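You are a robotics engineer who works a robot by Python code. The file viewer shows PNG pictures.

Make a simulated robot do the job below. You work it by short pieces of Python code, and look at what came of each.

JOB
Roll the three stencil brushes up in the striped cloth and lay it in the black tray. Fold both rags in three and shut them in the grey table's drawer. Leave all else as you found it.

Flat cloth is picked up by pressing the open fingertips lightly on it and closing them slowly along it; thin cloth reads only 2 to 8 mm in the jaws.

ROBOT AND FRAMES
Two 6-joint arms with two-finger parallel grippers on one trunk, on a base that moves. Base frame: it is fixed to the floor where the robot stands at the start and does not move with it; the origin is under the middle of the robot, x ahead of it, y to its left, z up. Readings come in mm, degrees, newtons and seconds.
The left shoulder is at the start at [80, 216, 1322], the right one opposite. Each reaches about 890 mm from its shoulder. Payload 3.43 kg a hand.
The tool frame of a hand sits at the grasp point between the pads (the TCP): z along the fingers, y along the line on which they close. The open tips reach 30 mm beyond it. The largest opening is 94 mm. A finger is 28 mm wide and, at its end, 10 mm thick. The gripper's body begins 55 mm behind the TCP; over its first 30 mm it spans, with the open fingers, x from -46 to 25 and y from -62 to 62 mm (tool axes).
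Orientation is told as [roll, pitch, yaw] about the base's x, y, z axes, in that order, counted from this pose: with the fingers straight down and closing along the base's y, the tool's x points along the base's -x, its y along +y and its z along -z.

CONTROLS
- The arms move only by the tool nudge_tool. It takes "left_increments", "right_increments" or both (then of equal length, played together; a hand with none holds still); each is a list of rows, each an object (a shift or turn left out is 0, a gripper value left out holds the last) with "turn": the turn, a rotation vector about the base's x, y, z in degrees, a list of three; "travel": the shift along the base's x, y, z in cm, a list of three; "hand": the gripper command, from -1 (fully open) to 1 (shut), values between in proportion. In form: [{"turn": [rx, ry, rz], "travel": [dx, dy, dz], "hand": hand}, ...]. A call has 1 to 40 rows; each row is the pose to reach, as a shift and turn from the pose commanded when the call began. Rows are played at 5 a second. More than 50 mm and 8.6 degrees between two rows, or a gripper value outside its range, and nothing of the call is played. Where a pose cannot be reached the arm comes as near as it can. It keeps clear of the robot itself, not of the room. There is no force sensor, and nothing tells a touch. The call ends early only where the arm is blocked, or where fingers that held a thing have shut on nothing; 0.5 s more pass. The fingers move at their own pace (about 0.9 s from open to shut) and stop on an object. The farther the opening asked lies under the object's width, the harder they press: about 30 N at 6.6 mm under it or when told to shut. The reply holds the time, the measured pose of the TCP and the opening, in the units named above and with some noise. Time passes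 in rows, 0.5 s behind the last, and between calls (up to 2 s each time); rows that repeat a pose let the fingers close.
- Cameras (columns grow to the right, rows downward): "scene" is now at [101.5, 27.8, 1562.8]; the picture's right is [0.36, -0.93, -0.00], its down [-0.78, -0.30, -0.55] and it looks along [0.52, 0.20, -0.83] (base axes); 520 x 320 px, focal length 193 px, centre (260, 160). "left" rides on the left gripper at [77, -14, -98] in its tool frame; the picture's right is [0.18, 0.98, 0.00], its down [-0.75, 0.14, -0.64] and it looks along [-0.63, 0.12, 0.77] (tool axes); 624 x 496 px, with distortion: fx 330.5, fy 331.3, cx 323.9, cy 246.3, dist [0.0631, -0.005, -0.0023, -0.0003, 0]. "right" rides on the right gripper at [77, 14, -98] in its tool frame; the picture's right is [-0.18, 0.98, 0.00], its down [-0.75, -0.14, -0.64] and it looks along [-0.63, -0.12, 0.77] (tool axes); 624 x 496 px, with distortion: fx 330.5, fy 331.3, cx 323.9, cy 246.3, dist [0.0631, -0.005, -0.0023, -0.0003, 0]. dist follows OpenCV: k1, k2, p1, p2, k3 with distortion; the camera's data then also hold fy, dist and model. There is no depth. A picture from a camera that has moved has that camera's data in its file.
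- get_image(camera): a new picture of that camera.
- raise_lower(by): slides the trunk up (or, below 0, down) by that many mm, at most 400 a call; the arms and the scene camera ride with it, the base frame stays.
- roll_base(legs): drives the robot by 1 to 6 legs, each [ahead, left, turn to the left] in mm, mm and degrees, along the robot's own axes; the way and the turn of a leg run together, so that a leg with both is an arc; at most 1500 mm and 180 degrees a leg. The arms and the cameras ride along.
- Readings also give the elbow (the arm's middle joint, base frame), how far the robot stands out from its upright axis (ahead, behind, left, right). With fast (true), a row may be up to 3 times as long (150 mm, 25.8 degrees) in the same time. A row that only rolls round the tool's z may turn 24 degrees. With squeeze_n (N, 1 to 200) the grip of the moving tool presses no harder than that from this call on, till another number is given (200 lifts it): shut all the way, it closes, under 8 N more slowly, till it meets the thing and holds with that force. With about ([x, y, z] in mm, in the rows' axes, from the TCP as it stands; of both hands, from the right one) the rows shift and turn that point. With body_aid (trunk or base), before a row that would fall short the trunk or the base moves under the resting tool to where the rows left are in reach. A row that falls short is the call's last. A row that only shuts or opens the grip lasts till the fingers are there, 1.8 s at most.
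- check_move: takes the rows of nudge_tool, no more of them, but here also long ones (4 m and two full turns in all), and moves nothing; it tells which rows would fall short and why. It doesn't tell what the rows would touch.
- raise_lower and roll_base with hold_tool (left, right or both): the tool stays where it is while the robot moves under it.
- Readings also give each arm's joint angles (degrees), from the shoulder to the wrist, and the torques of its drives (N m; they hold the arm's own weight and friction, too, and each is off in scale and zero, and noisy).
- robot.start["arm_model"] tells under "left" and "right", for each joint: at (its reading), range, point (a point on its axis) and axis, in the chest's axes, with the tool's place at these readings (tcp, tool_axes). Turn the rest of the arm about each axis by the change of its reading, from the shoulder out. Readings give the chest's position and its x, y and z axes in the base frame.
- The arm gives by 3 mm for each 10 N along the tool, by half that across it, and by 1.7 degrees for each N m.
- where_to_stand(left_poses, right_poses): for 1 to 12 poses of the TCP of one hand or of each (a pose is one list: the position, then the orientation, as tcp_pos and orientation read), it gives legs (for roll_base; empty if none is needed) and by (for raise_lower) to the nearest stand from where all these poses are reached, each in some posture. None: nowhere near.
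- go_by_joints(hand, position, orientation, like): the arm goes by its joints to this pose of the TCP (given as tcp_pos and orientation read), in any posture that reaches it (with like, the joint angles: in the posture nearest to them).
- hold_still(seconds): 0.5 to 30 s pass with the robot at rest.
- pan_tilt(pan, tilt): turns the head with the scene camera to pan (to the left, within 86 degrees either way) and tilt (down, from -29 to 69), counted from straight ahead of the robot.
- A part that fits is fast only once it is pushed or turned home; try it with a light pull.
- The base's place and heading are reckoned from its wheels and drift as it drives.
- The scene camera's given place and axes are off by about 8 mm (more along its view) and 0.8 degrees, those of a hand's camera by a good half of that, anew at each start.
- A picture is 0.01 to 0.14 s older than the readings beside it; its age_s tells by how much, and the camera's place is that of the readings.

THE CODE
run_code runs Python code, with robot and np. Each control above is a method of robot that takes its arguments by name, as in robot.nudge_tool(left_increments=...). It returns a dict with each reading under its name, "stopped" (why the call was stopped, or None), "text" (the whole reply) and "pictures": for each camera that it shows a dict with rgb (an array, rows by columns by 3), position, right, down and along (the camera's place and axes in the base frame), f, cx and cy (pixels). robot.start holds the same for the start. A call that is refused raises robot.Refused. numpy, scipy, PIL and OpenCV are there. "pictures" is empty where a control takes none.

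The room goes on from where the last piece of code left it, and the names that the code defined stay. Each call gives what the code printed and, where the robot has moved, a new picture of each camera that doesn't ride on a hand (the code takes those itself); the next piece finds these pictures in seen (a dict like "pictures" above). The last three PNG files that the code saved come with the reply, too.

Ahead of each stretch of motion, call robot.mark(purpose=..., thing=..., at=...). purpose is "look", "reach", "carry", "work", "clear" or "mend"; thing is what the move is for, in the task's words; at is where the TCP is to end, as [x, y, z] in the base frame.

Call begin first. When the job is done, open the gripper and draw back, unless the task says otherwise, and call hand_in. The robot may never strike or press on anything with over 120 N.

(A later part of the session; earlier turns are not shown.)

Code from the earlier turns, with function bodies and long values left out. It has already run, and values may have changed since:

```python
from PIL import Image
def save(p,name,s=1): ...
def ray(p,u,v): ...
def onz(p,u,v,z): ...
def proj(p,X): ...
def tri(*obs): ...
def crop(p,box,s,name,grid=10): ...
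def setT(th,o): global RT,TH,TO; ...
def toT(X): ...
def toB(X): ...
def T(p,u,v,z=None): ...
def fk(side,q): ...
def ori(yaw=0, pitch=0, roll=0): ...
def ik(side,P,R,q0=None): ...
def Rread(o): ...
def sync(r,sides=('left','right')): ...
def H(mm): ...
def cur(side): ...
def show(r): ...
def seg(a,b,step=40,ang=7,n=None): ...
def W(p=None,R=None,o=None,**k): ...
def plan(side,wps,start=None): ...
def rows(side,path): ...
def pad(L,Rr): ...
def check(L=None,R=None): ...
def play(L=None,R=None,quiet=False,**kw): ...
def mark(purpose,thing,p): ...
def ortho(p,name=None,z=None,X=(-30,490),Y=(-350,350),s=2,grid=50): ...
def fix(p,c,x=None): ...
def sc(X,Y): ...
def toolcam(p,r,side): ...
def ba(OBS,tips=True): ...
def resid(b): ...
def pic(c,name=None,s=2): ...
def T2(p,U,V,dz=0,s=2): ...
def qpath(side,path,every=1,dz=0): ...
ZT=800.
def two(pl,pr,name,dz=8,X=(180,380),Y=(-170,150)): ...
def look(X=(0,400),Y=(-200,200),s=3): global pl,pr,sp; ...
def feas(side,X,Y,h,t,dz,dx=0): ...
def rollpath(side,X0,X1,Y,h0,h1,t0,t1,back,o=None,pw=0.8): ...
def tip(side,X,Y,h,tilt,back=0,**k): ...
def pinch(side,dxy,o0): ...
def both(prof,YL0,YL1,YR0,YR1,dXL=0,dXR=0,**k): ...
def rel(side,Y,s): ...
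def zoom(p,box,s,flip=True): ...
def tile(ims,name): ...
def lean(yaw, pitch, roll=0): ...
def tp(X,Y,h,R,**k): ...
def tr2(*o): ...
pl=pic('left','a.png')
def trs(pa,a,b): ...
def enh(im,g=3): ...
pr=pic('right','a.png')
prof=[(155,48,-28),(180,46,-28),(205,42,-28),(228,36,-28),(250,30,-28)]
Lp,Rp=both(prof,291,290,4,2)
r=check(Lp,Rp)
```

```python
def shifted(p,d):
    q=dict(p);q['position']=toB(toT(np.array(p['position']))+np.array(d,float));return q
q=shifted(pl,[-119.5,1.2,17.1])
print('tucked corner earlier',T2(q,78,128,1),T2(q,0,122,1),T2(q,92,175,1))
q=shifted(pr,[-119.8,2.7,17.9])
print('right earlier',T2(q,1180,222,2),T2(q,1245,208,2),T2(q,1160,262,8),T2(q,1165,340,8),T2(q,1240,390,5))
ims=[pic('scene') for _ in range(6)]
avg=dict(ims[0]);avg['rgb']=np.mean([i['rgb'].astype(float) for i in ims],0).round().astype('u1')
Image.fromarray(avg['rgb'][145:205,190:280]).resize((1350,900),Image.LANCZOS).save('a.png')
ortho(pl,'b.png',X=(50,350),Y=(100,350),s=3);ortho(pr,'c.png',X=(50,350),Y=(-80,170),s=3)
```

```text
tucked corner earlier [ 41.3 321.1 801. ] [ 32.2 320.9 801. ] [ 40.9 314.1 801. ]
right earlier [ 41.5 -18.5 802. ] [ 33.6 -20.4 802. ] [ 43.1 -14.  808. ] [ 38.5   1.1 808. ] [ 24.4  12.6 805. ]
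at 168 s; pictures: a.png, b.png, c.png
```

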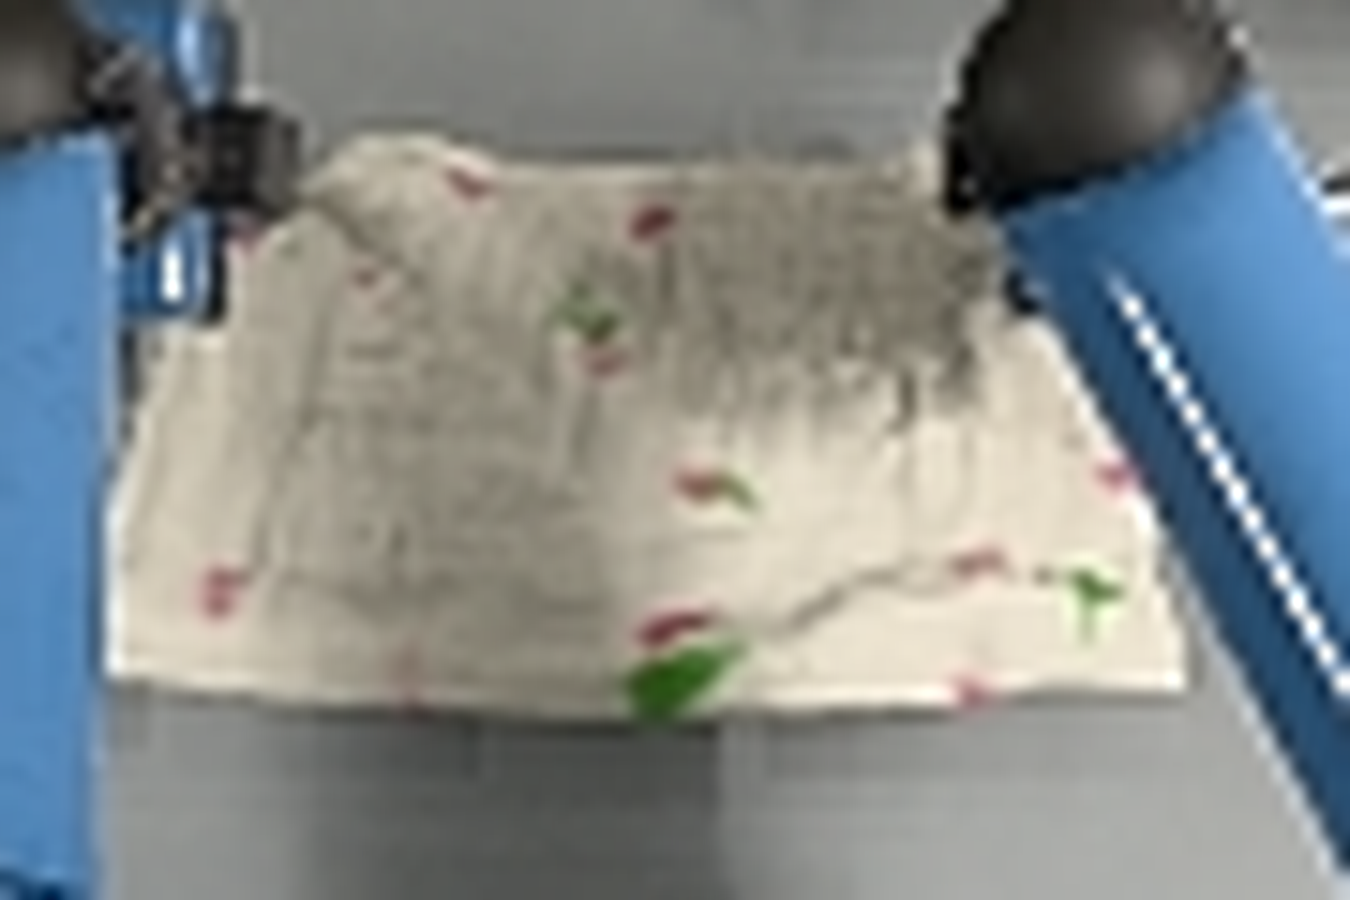

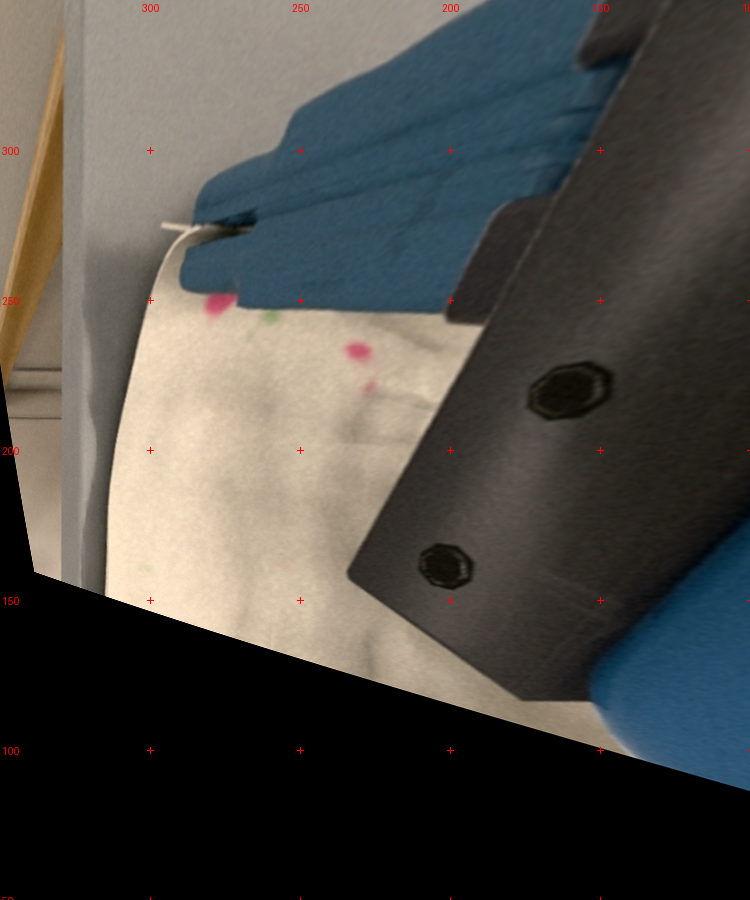

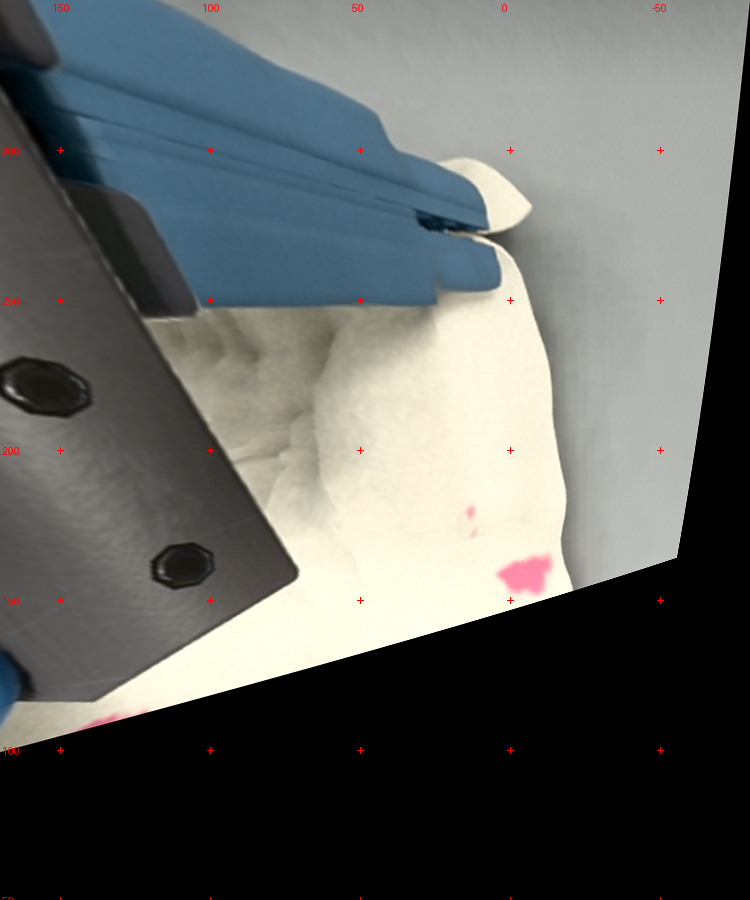

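```python
prof=[(265,28,-30),(280,26,-32),(295,25,-34),(305,25,-35)]
Lp,Rp=both(prof,290,293,2,-9)
r=check(Lp,Rp)
if 'every row' in r['text']:
    mark('work','white rag',[290,293,ZT+50])
    play(Lp,Rp)
    look(X=(-30,370),Y=(-60,340))
```

```text
every row is in reach
l [288.6 293.  849.2] rpy [ 34.9   0.  -90.2] open 2.7 q [8, 20, 0, 66, 6, -52, -100]
r [288.2  -8.9 850. ] rpy [-34.8  -0.2  89.8] open 1.9 q [-22, 26, 0, 57, -16, -51, -61]
t 170.0 chest [-376.7   12.8 1401.8] stopped None
at 170 s; pictures: scene, a.png, b.png, c.png
```

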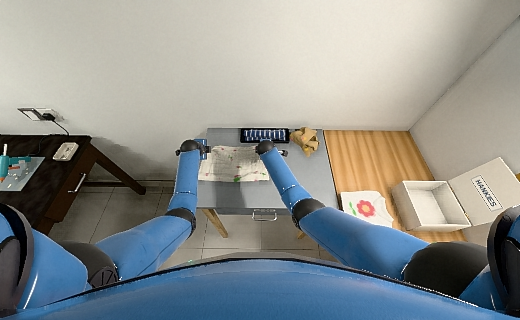

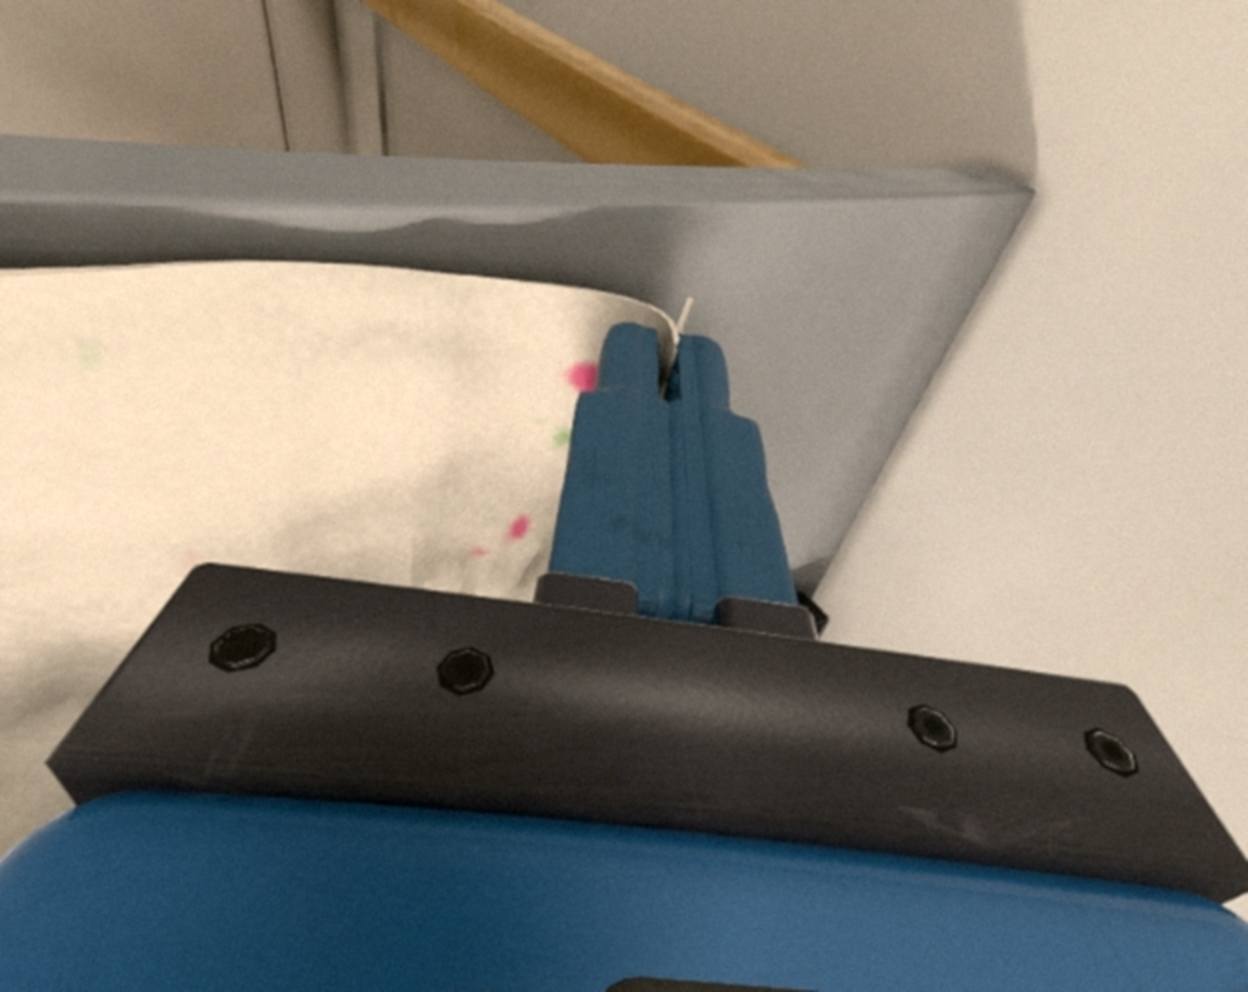

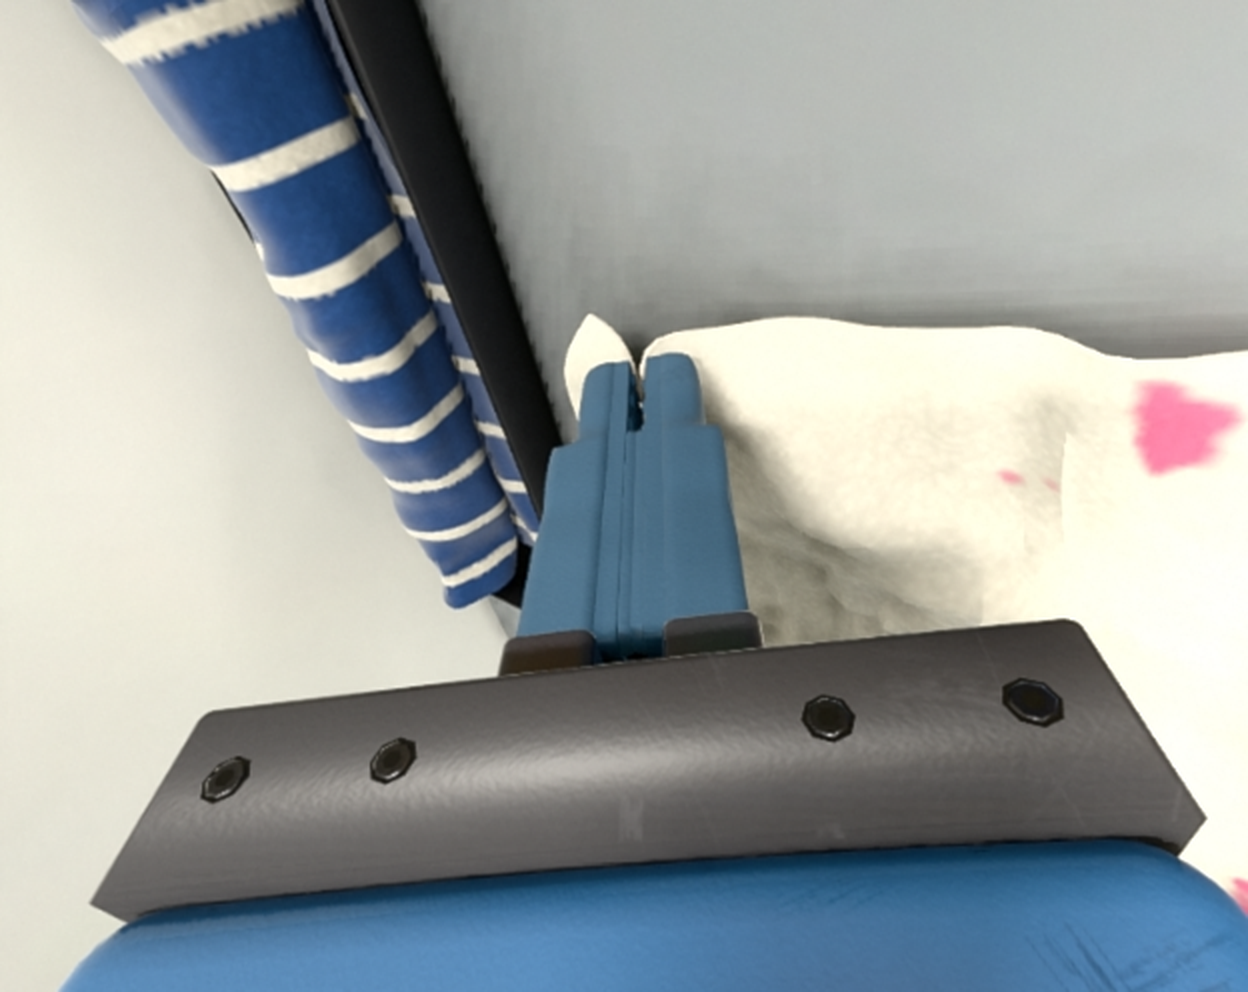

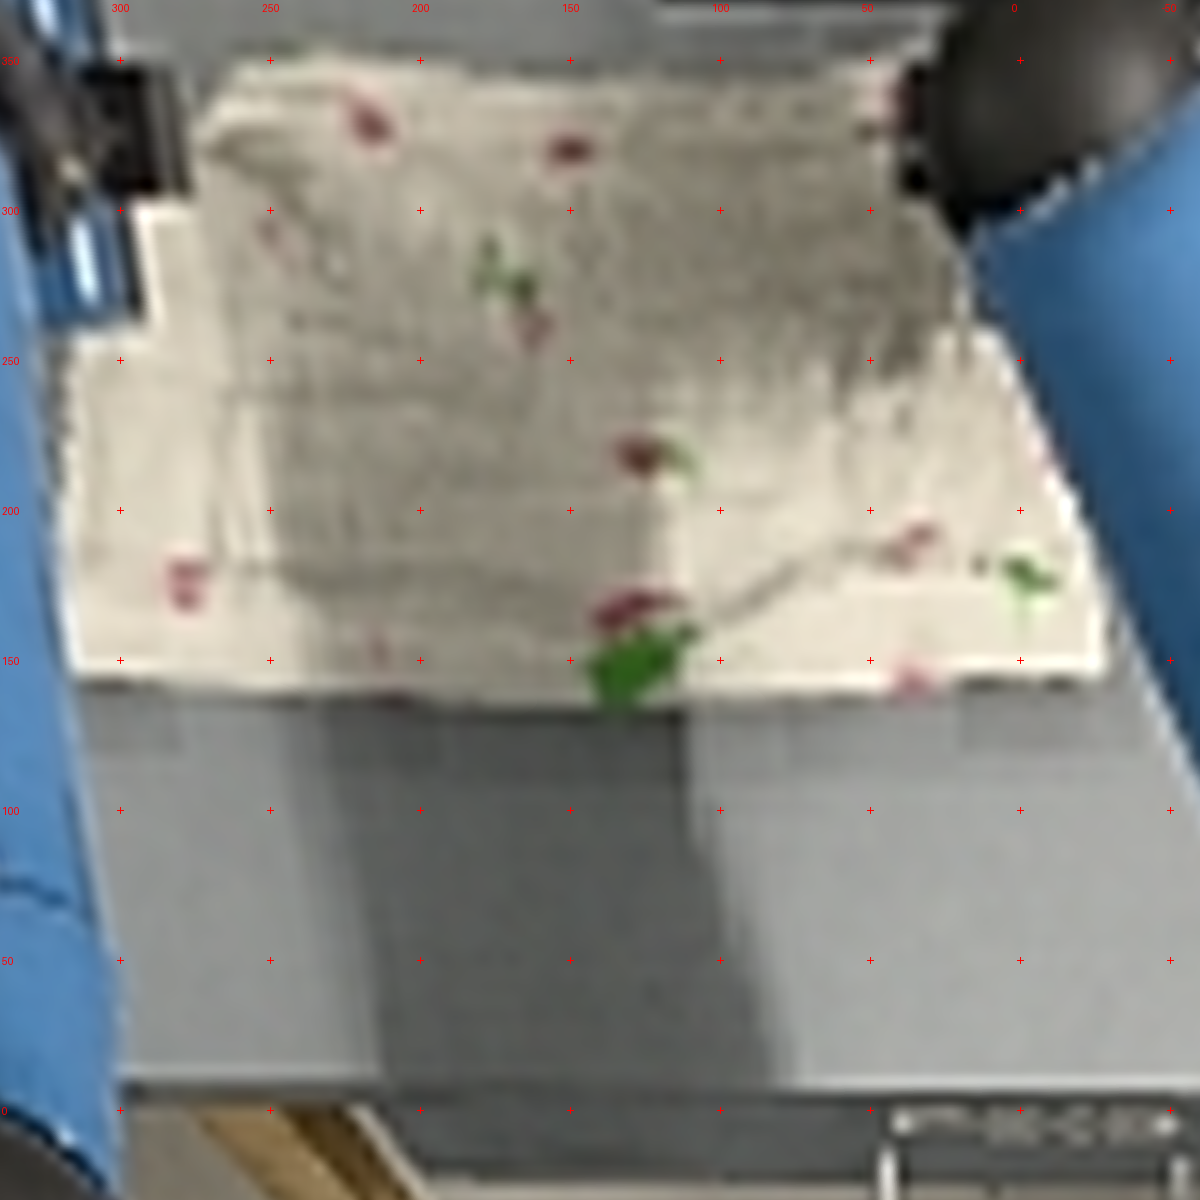

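```python
prof=[(304,55,-36),(302,90,-37),(299,125,-38),(296,160,-39),(293,190,-40),(290,208,-40)]
Lp,Rp=both(prof,293,286,-9,-14)
r=check(Lp,Rp)
if 'every row' in r['text']:
    mark('mend','white rag',[271,286,ZT+231])
    play(Lp,Rp)
    look(X=(70,470),Y=(-60,340))
```

```text
every row is in reach
l [ 271.1  286.1 1030.4] rpy [ 39.8   0.1 -90.2] open 2.7 q [7, 18, 0, 101, 5, -79, -97]
r [ 271.3  -14.2 1031.3] rpy [-39.6  -0.4  90. ] open 1.9 q [-23, 23, 0, 94, -15, -79, -69]
t 171.7 chest [-376.4   12.8 1401.8] stopped None
at 173 s; pictures: scene, a.png, b.png, c.png
```

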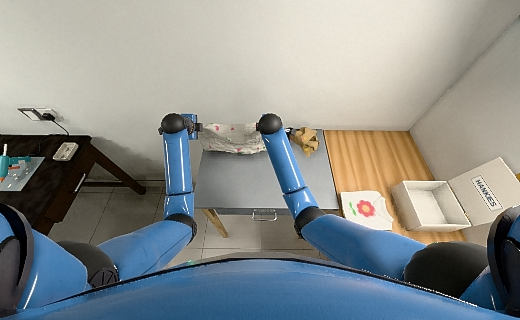

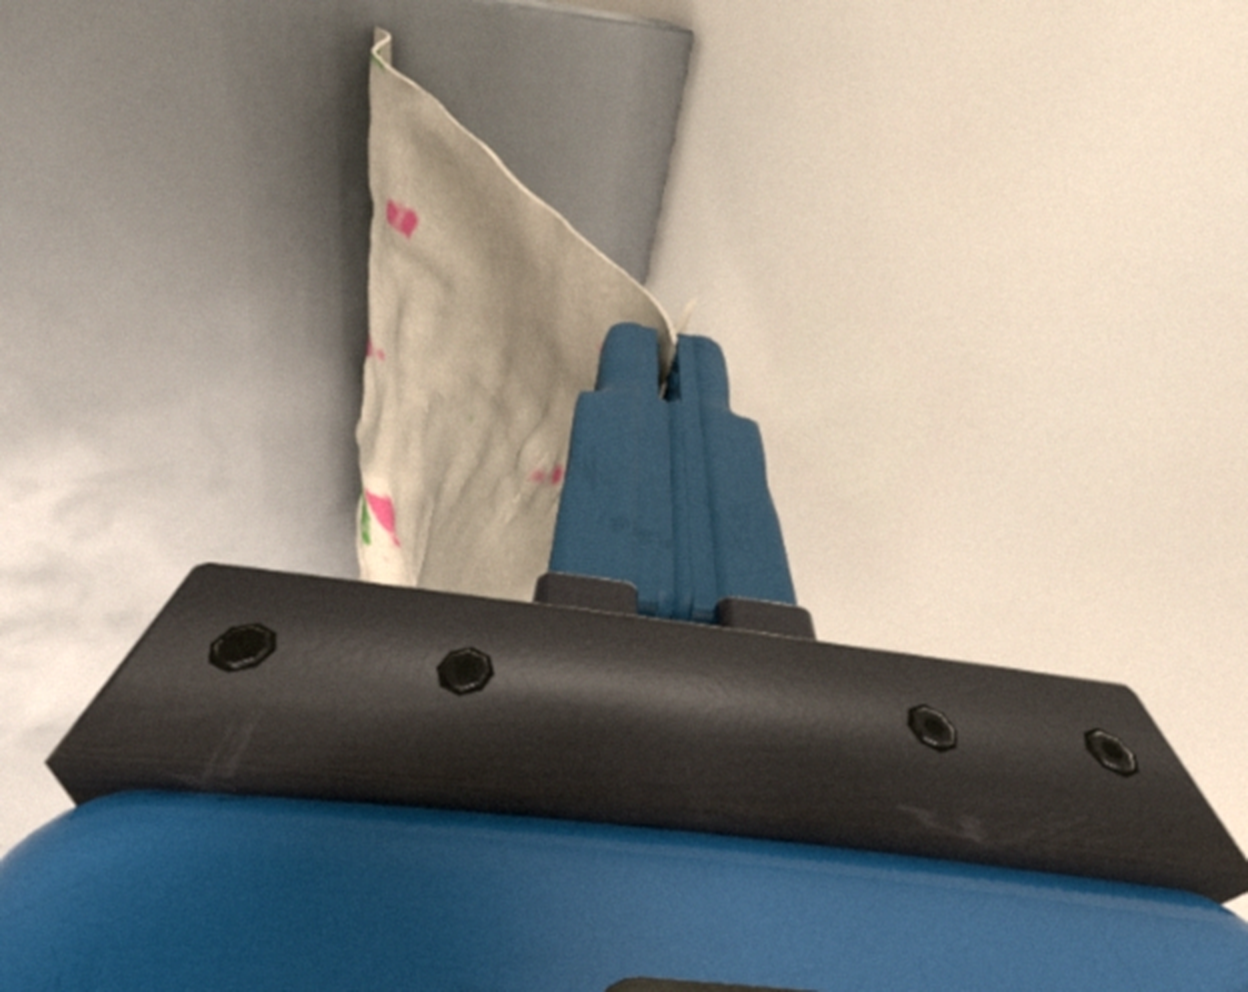

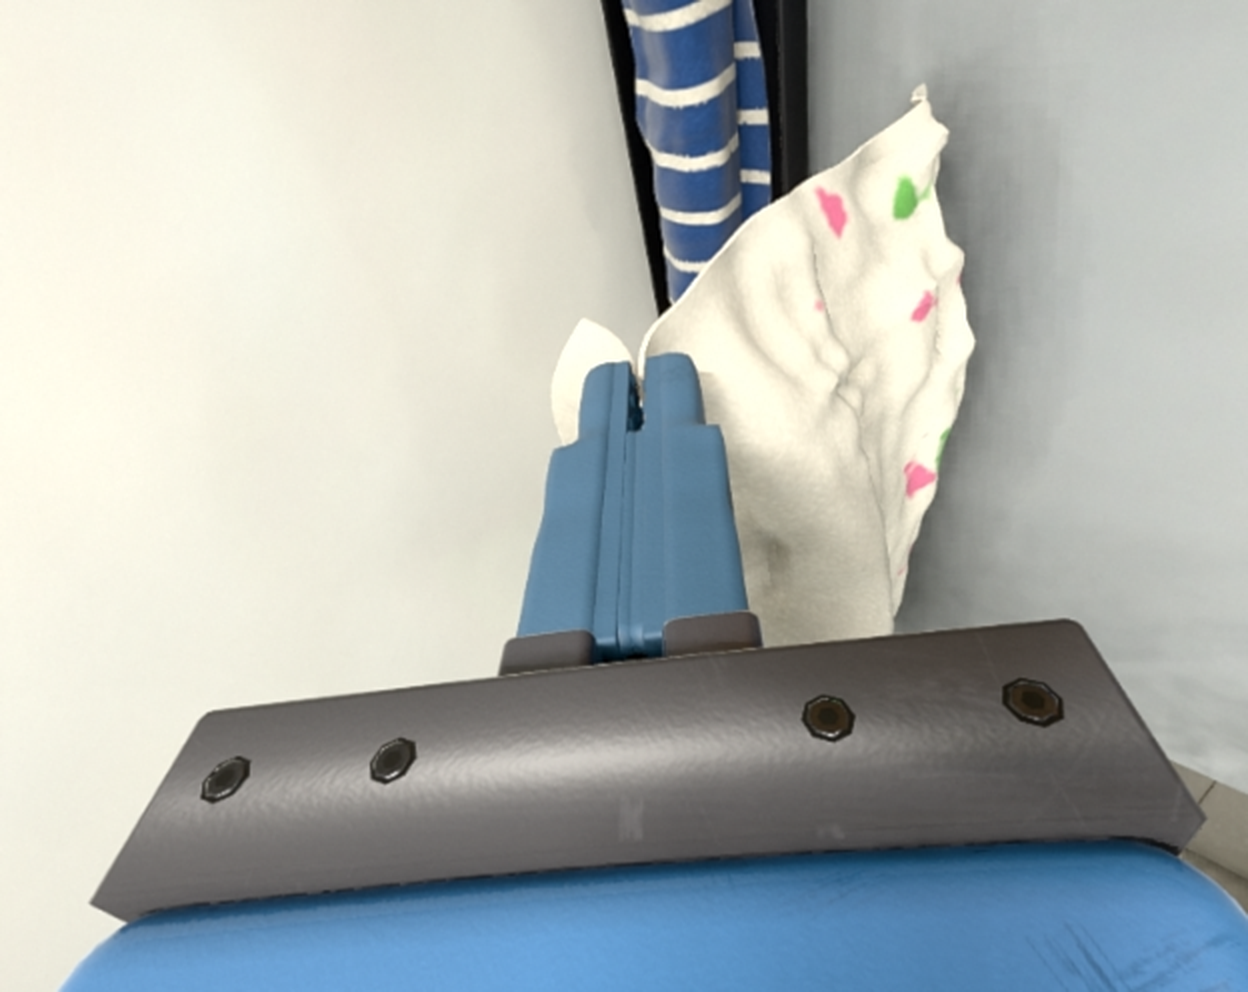

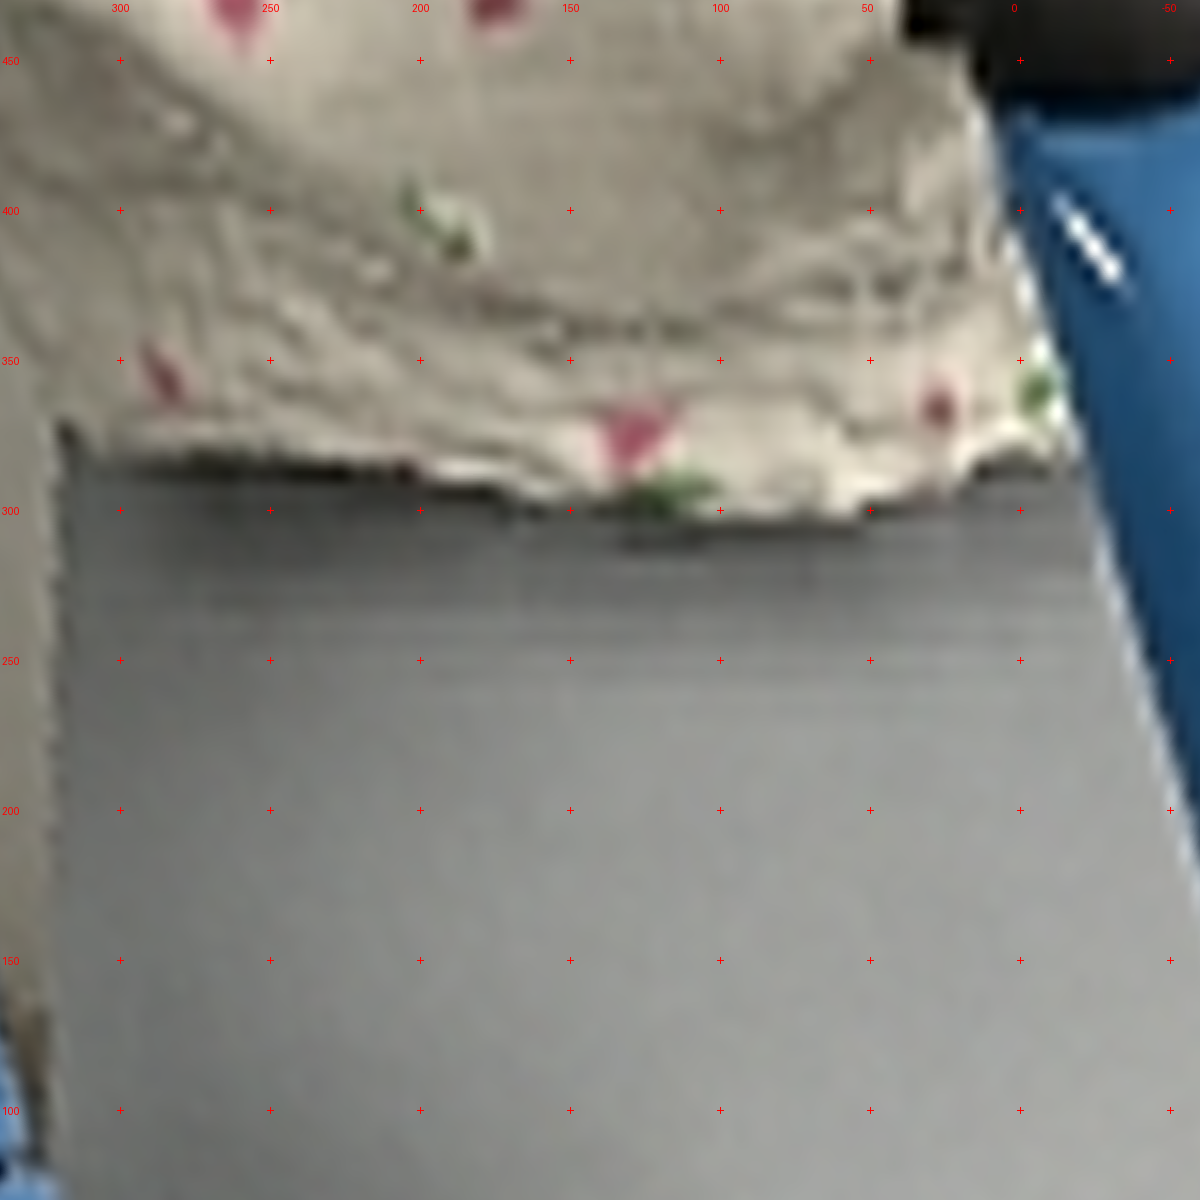

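```python
for h in (2,10,20): print(T2(pl,382,28,h),T2(pr,922,86,h))
prof=[(290,188,-40),(282,168,-39),(266,146,-38),(244,122,-37),(218,98,-36),(190,75,-35),(162,55,-34),(135,40,-33),(110,32,-32),(90,30,-31),(75,30,-30)]
Lp,Rp=both(prof,286,284,-14,-16)
r=check(Lp,Rp)
if 'every row' in r['text']:
    mark('work','white rag',[60,284,ZT+56])
    play(Lp,Rp)
    look(X=(-30,370),Y=(-60,340))
```

```text
[321.6 310.2 802. ] [318.7 -26.5 802. ]
[318.2 311.5 810. ] [315.4 -28.4 810. ]
[314.  313.2 820. ] [311.3 -30.8 820. ]
every row is in reach
l [ 60.  284.1 855.5] rpy [ 29.9   0.  -90.2] open 2.7 q [12, -15, 0, 110, 7, -66, -104]
r [ 59.6 -16.6 856.5] rpy [-29.8  -0.3  89.8] open 1.9 q [-36, -7, 0, 103, -18, -72, -52]
t 175.7 chest [-377.2   12.6 1401.8] stopped None
at 176 s; pictures: scene, a.png, b.png, c.png
```

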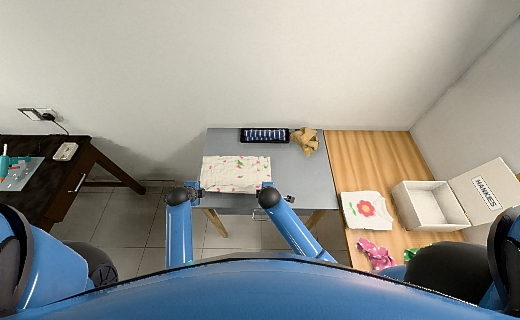

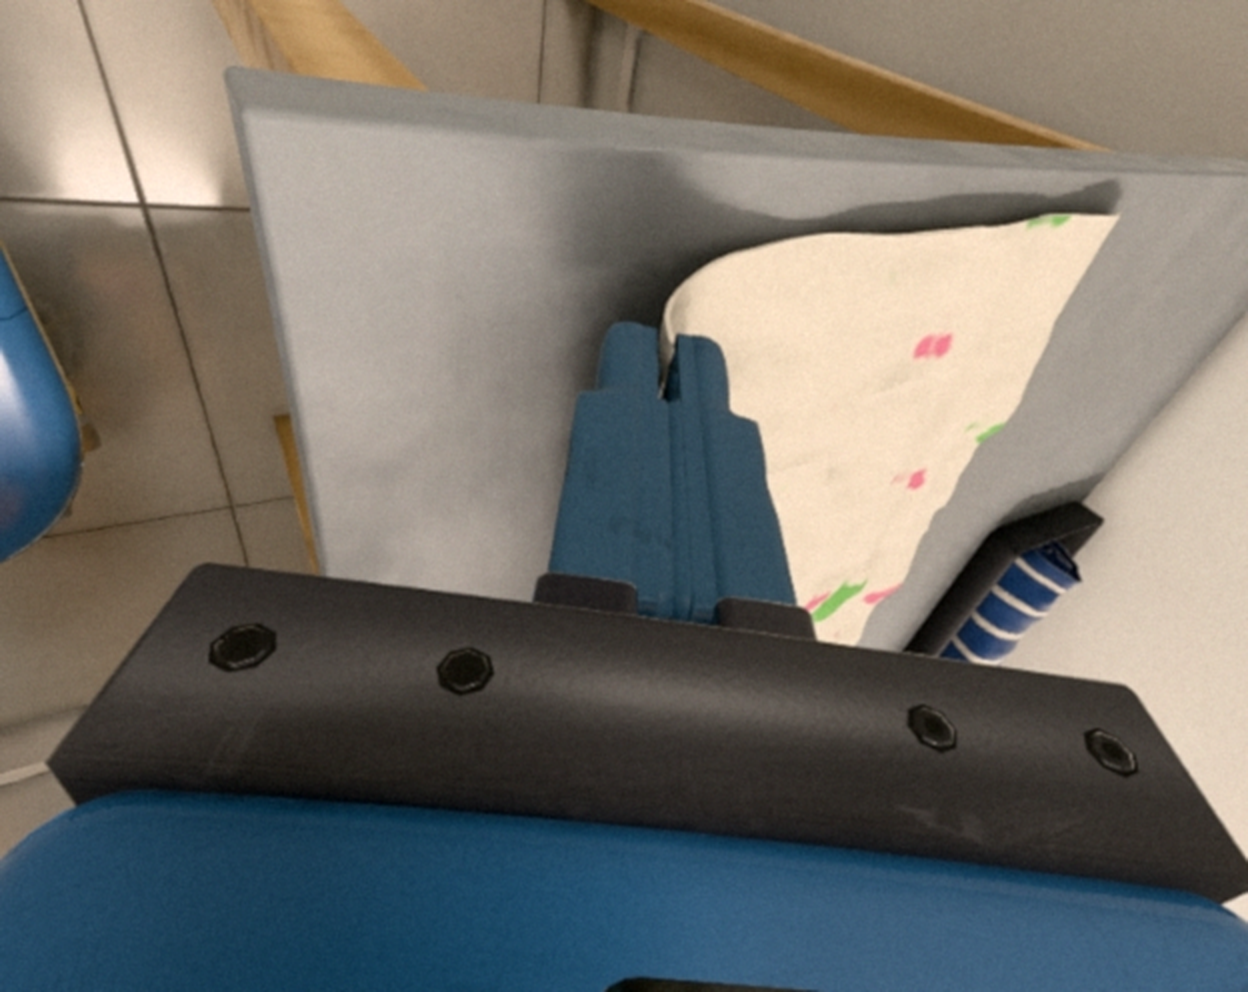

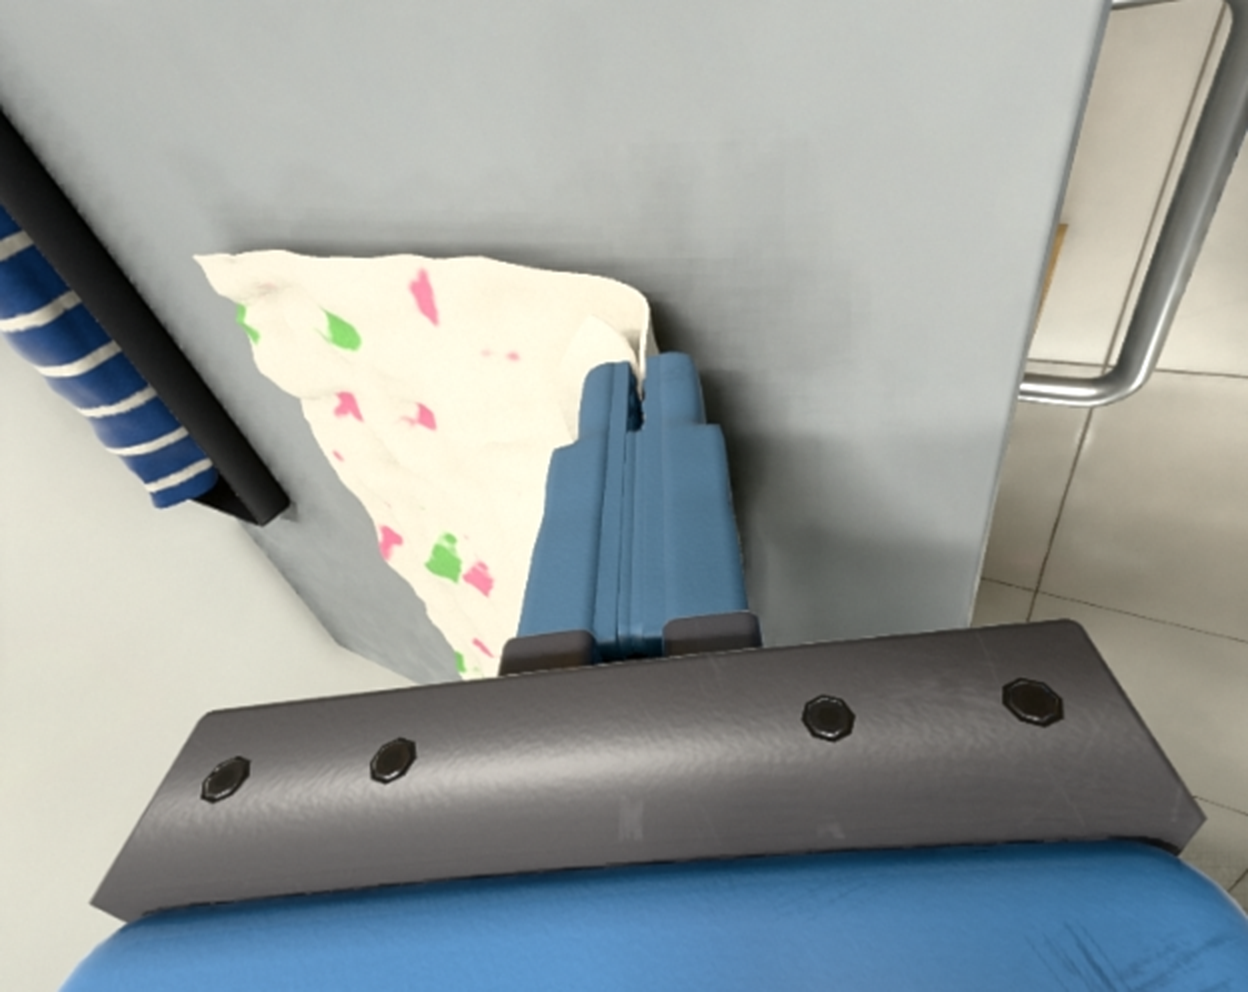

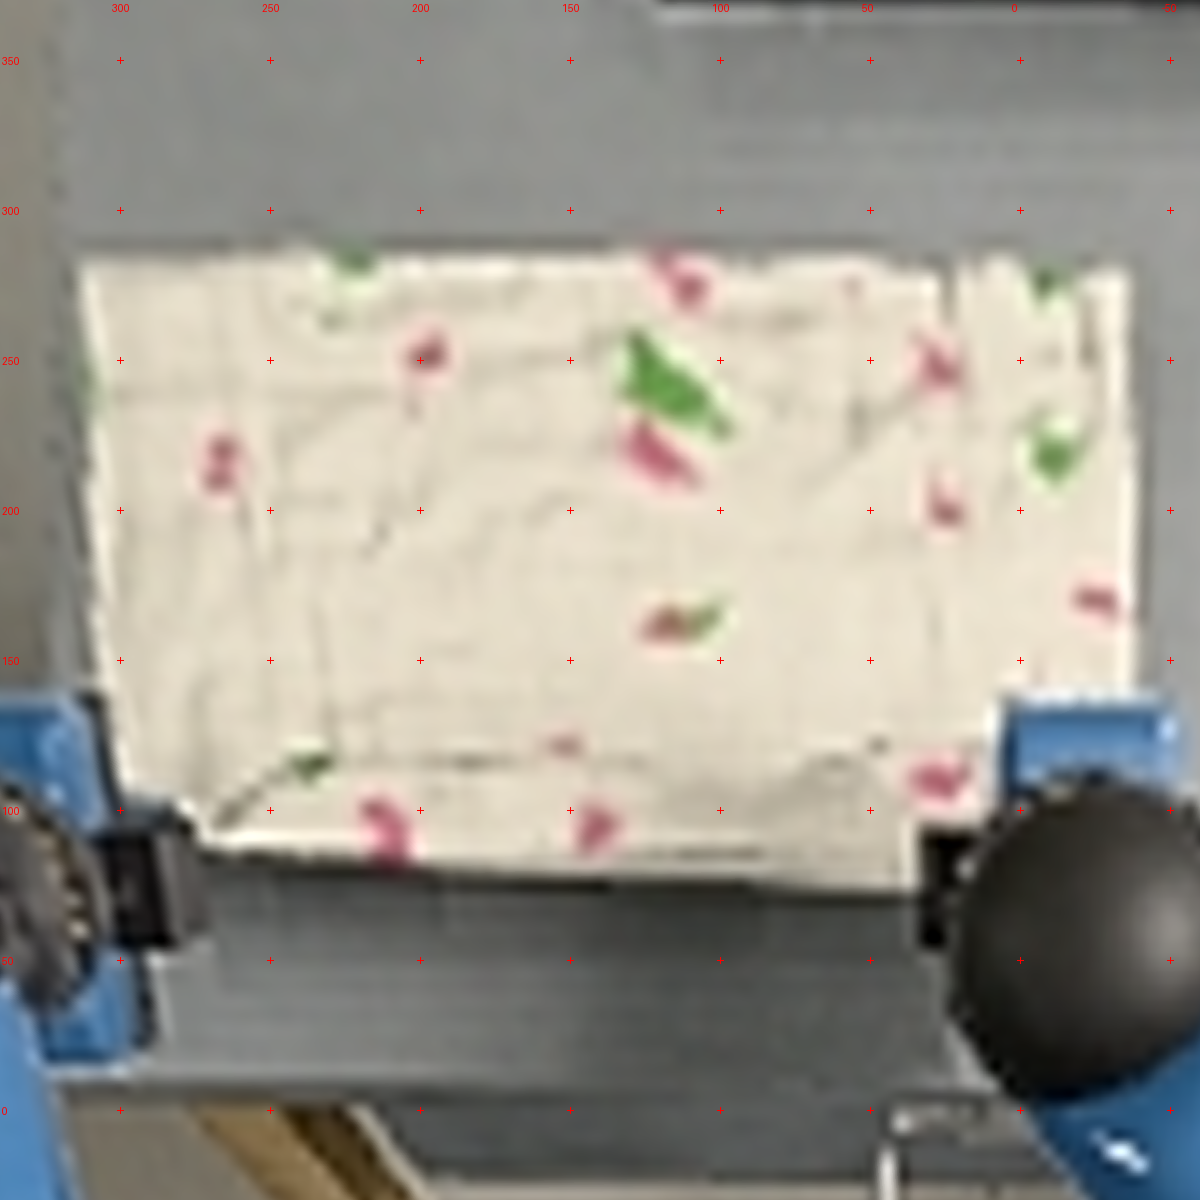

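```python
prof=[(84,42,-24),(100,53,-18),(121,56,-12),(142,51,-6),(159,39,0),(169,24,4),(173,12,6)]
Lp,Rp=both(prof,284,287,-16,-14)
r=check(Lp,Rp)
if 'every row' in r['text']:
    mark('work','white rag',[176,287,ZT+42])
    play(Lp,Rp)
    look(X=(-30,370),Y=(-60,340))
```

```text
every row is in reach
l [175.7 287.  841.4] rpy [ -6.1  -0.3 -90.2] open 2.7 q [6, 24, 0, 65, 0, -95, -97]
r [176.1 -14.  842.8] rpy [ 6.2 -0.1 90. ] open 1.9 q [-20, 30, 0, 55, 2, -91, -69]
t 177.7 chest [-376.9   12.7 1401.8] stopped None
at 178 s; pictures: scene, a.png, b.png, c.png
```

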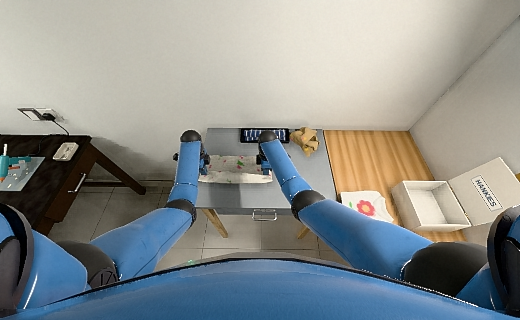

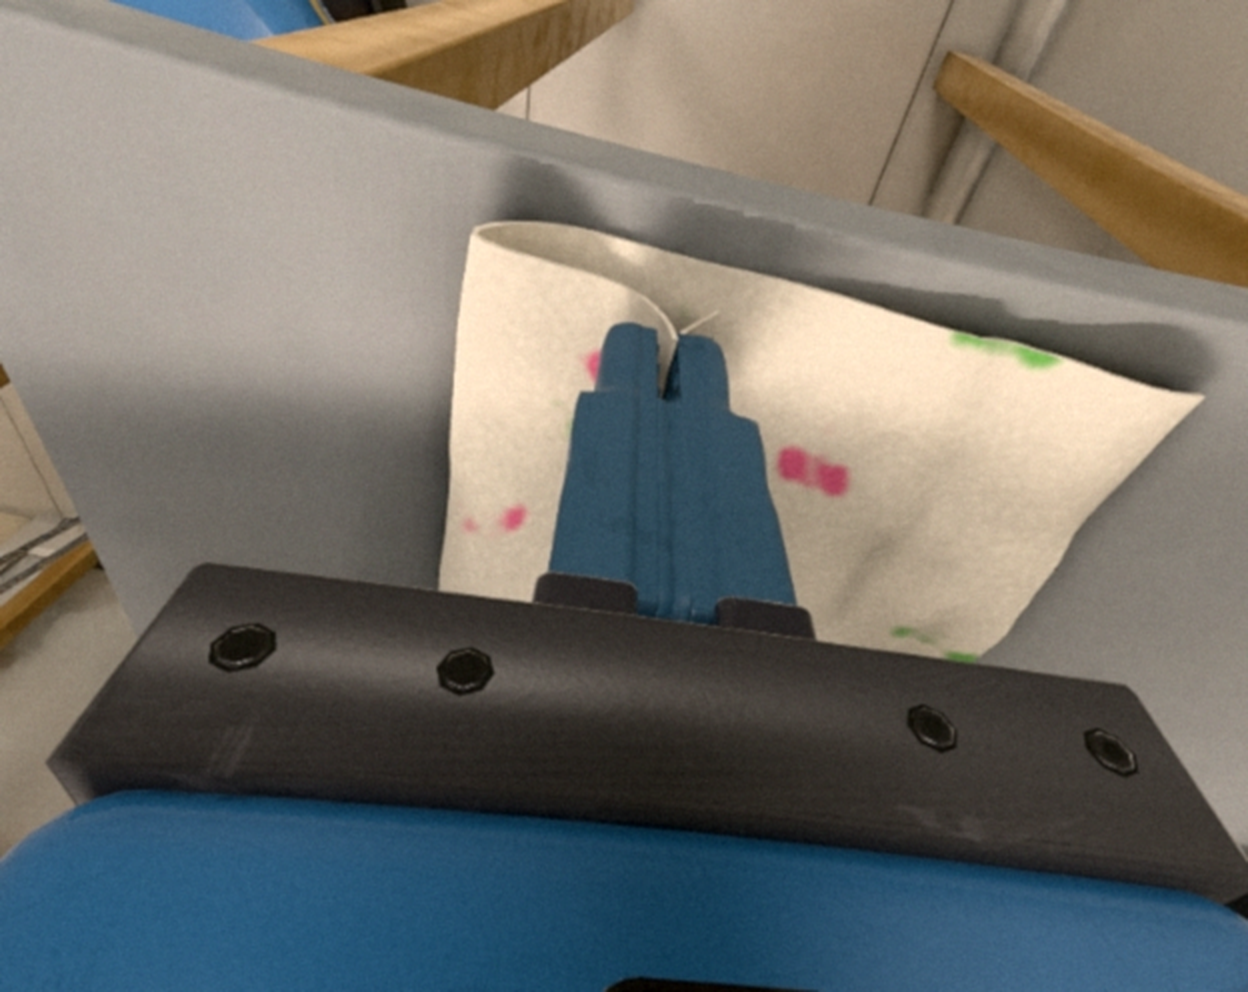

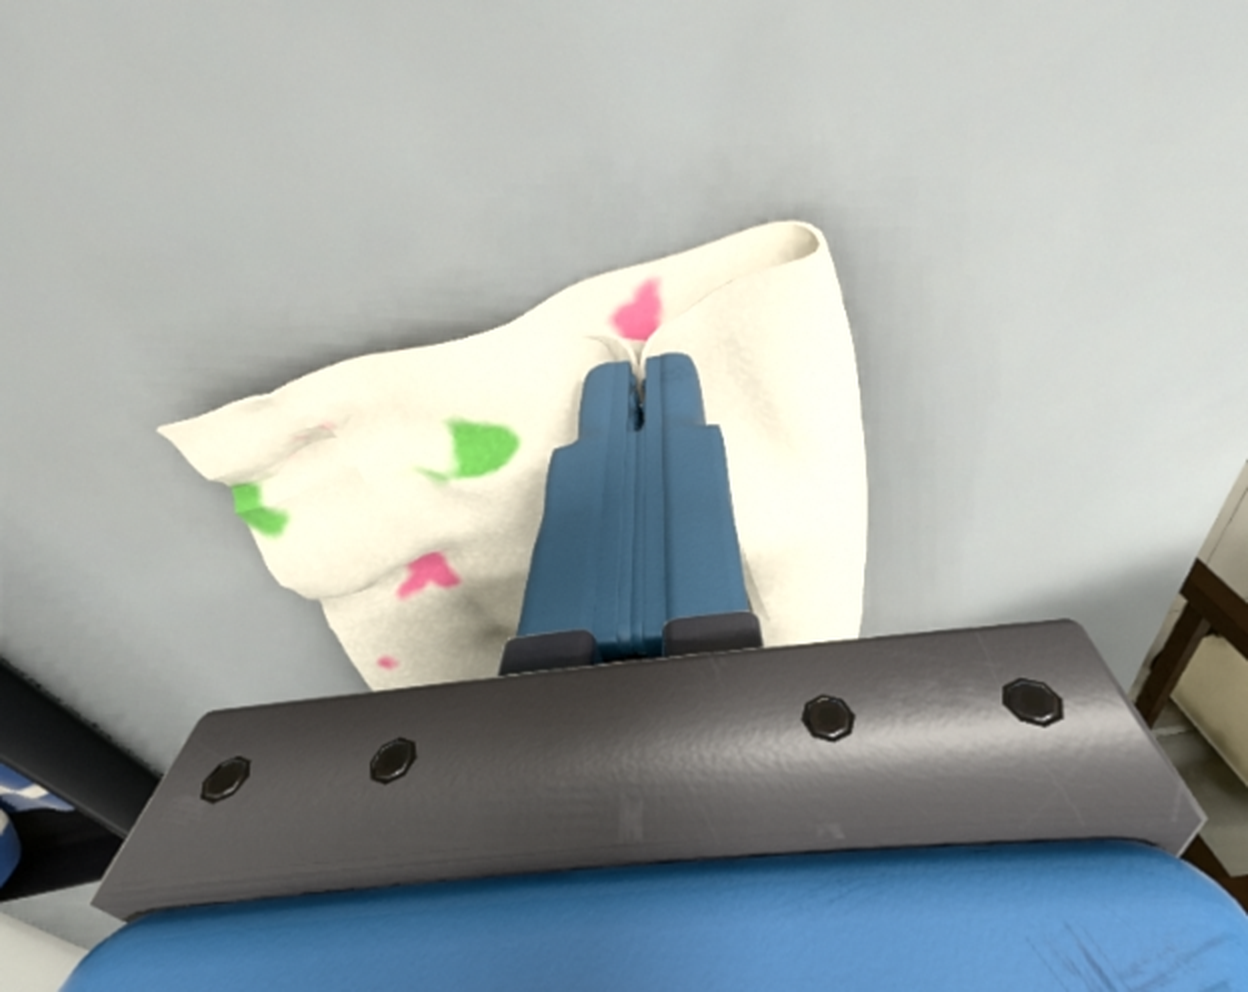

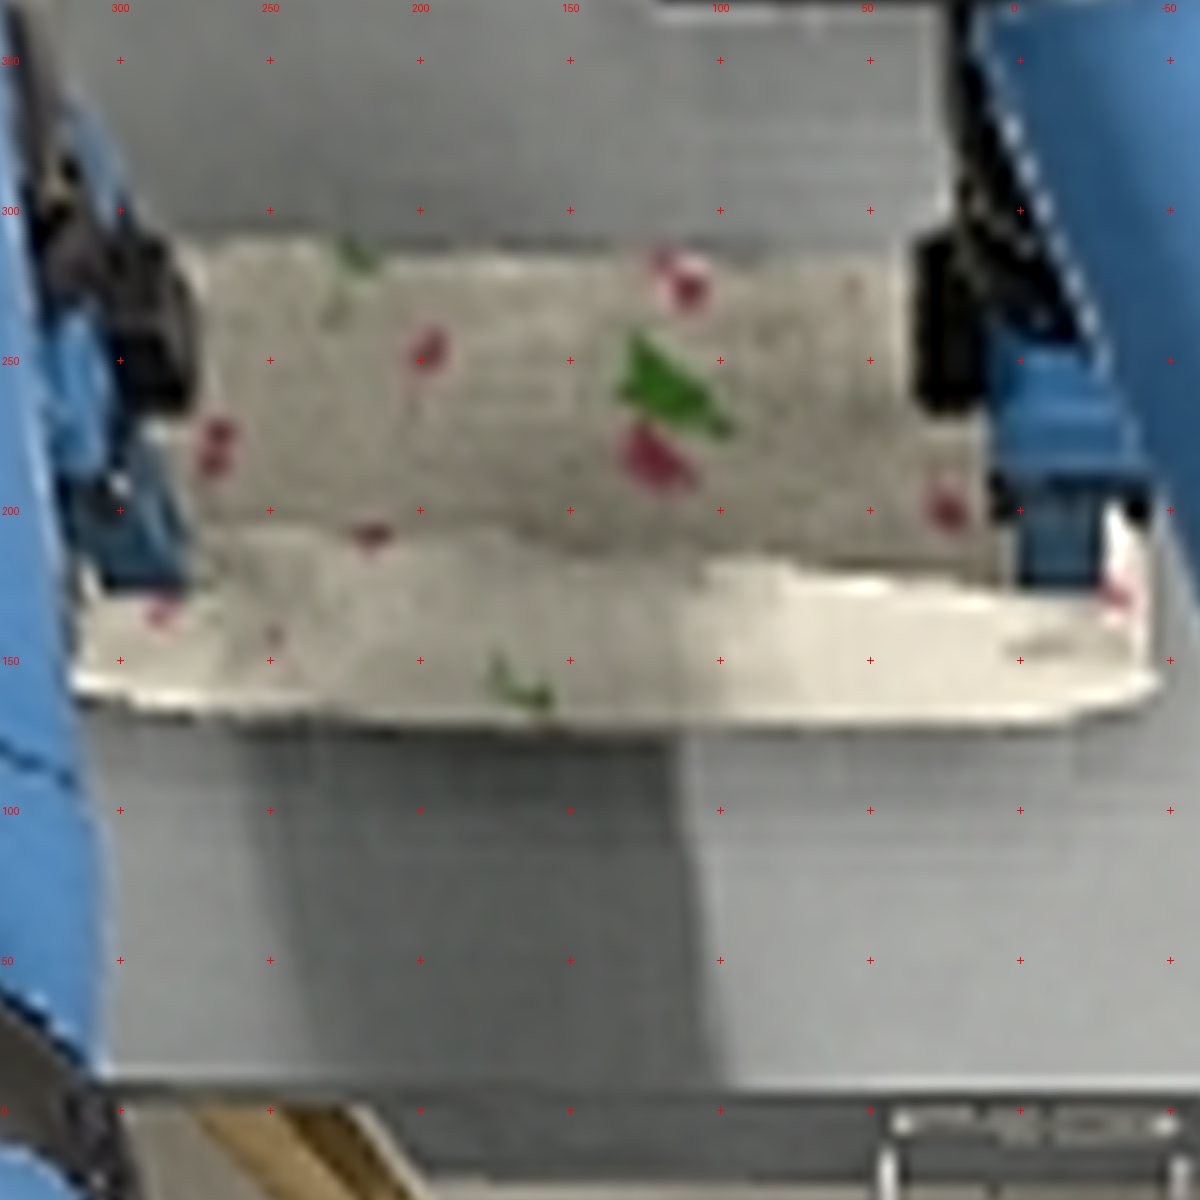

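```python
prof=[(174,28,6),(178,44,6),(187,53,6),(196,52,6)]
Lp,Rp=both(prof,287,287,-14,-14)
r=check(Lp,Rp)
if 'every row' in r['text']:
    mark('mend','white rag',[199,287,ZT+82])
    play(Lp,Rp)
    look(X=(-30,370),Y=(-60,340))
```

```text
every row is in reach
l [199.2 287.3 881.5] rpy [ -5.9  -0.3 -90.2] open 2.7 q [6, 28, 0, 66, 0, -100, -97]
r [199.  -14.  883.1] rpy [ 6.1  0.  89.9] open 1.9 q [-20, 34, 0, 57, 2, -96, -70]
t 179.2 chest [-377.2   12.7 1401.8] stopped None
at 179 s; pictures: scene, a.png, b.png, c.png
```

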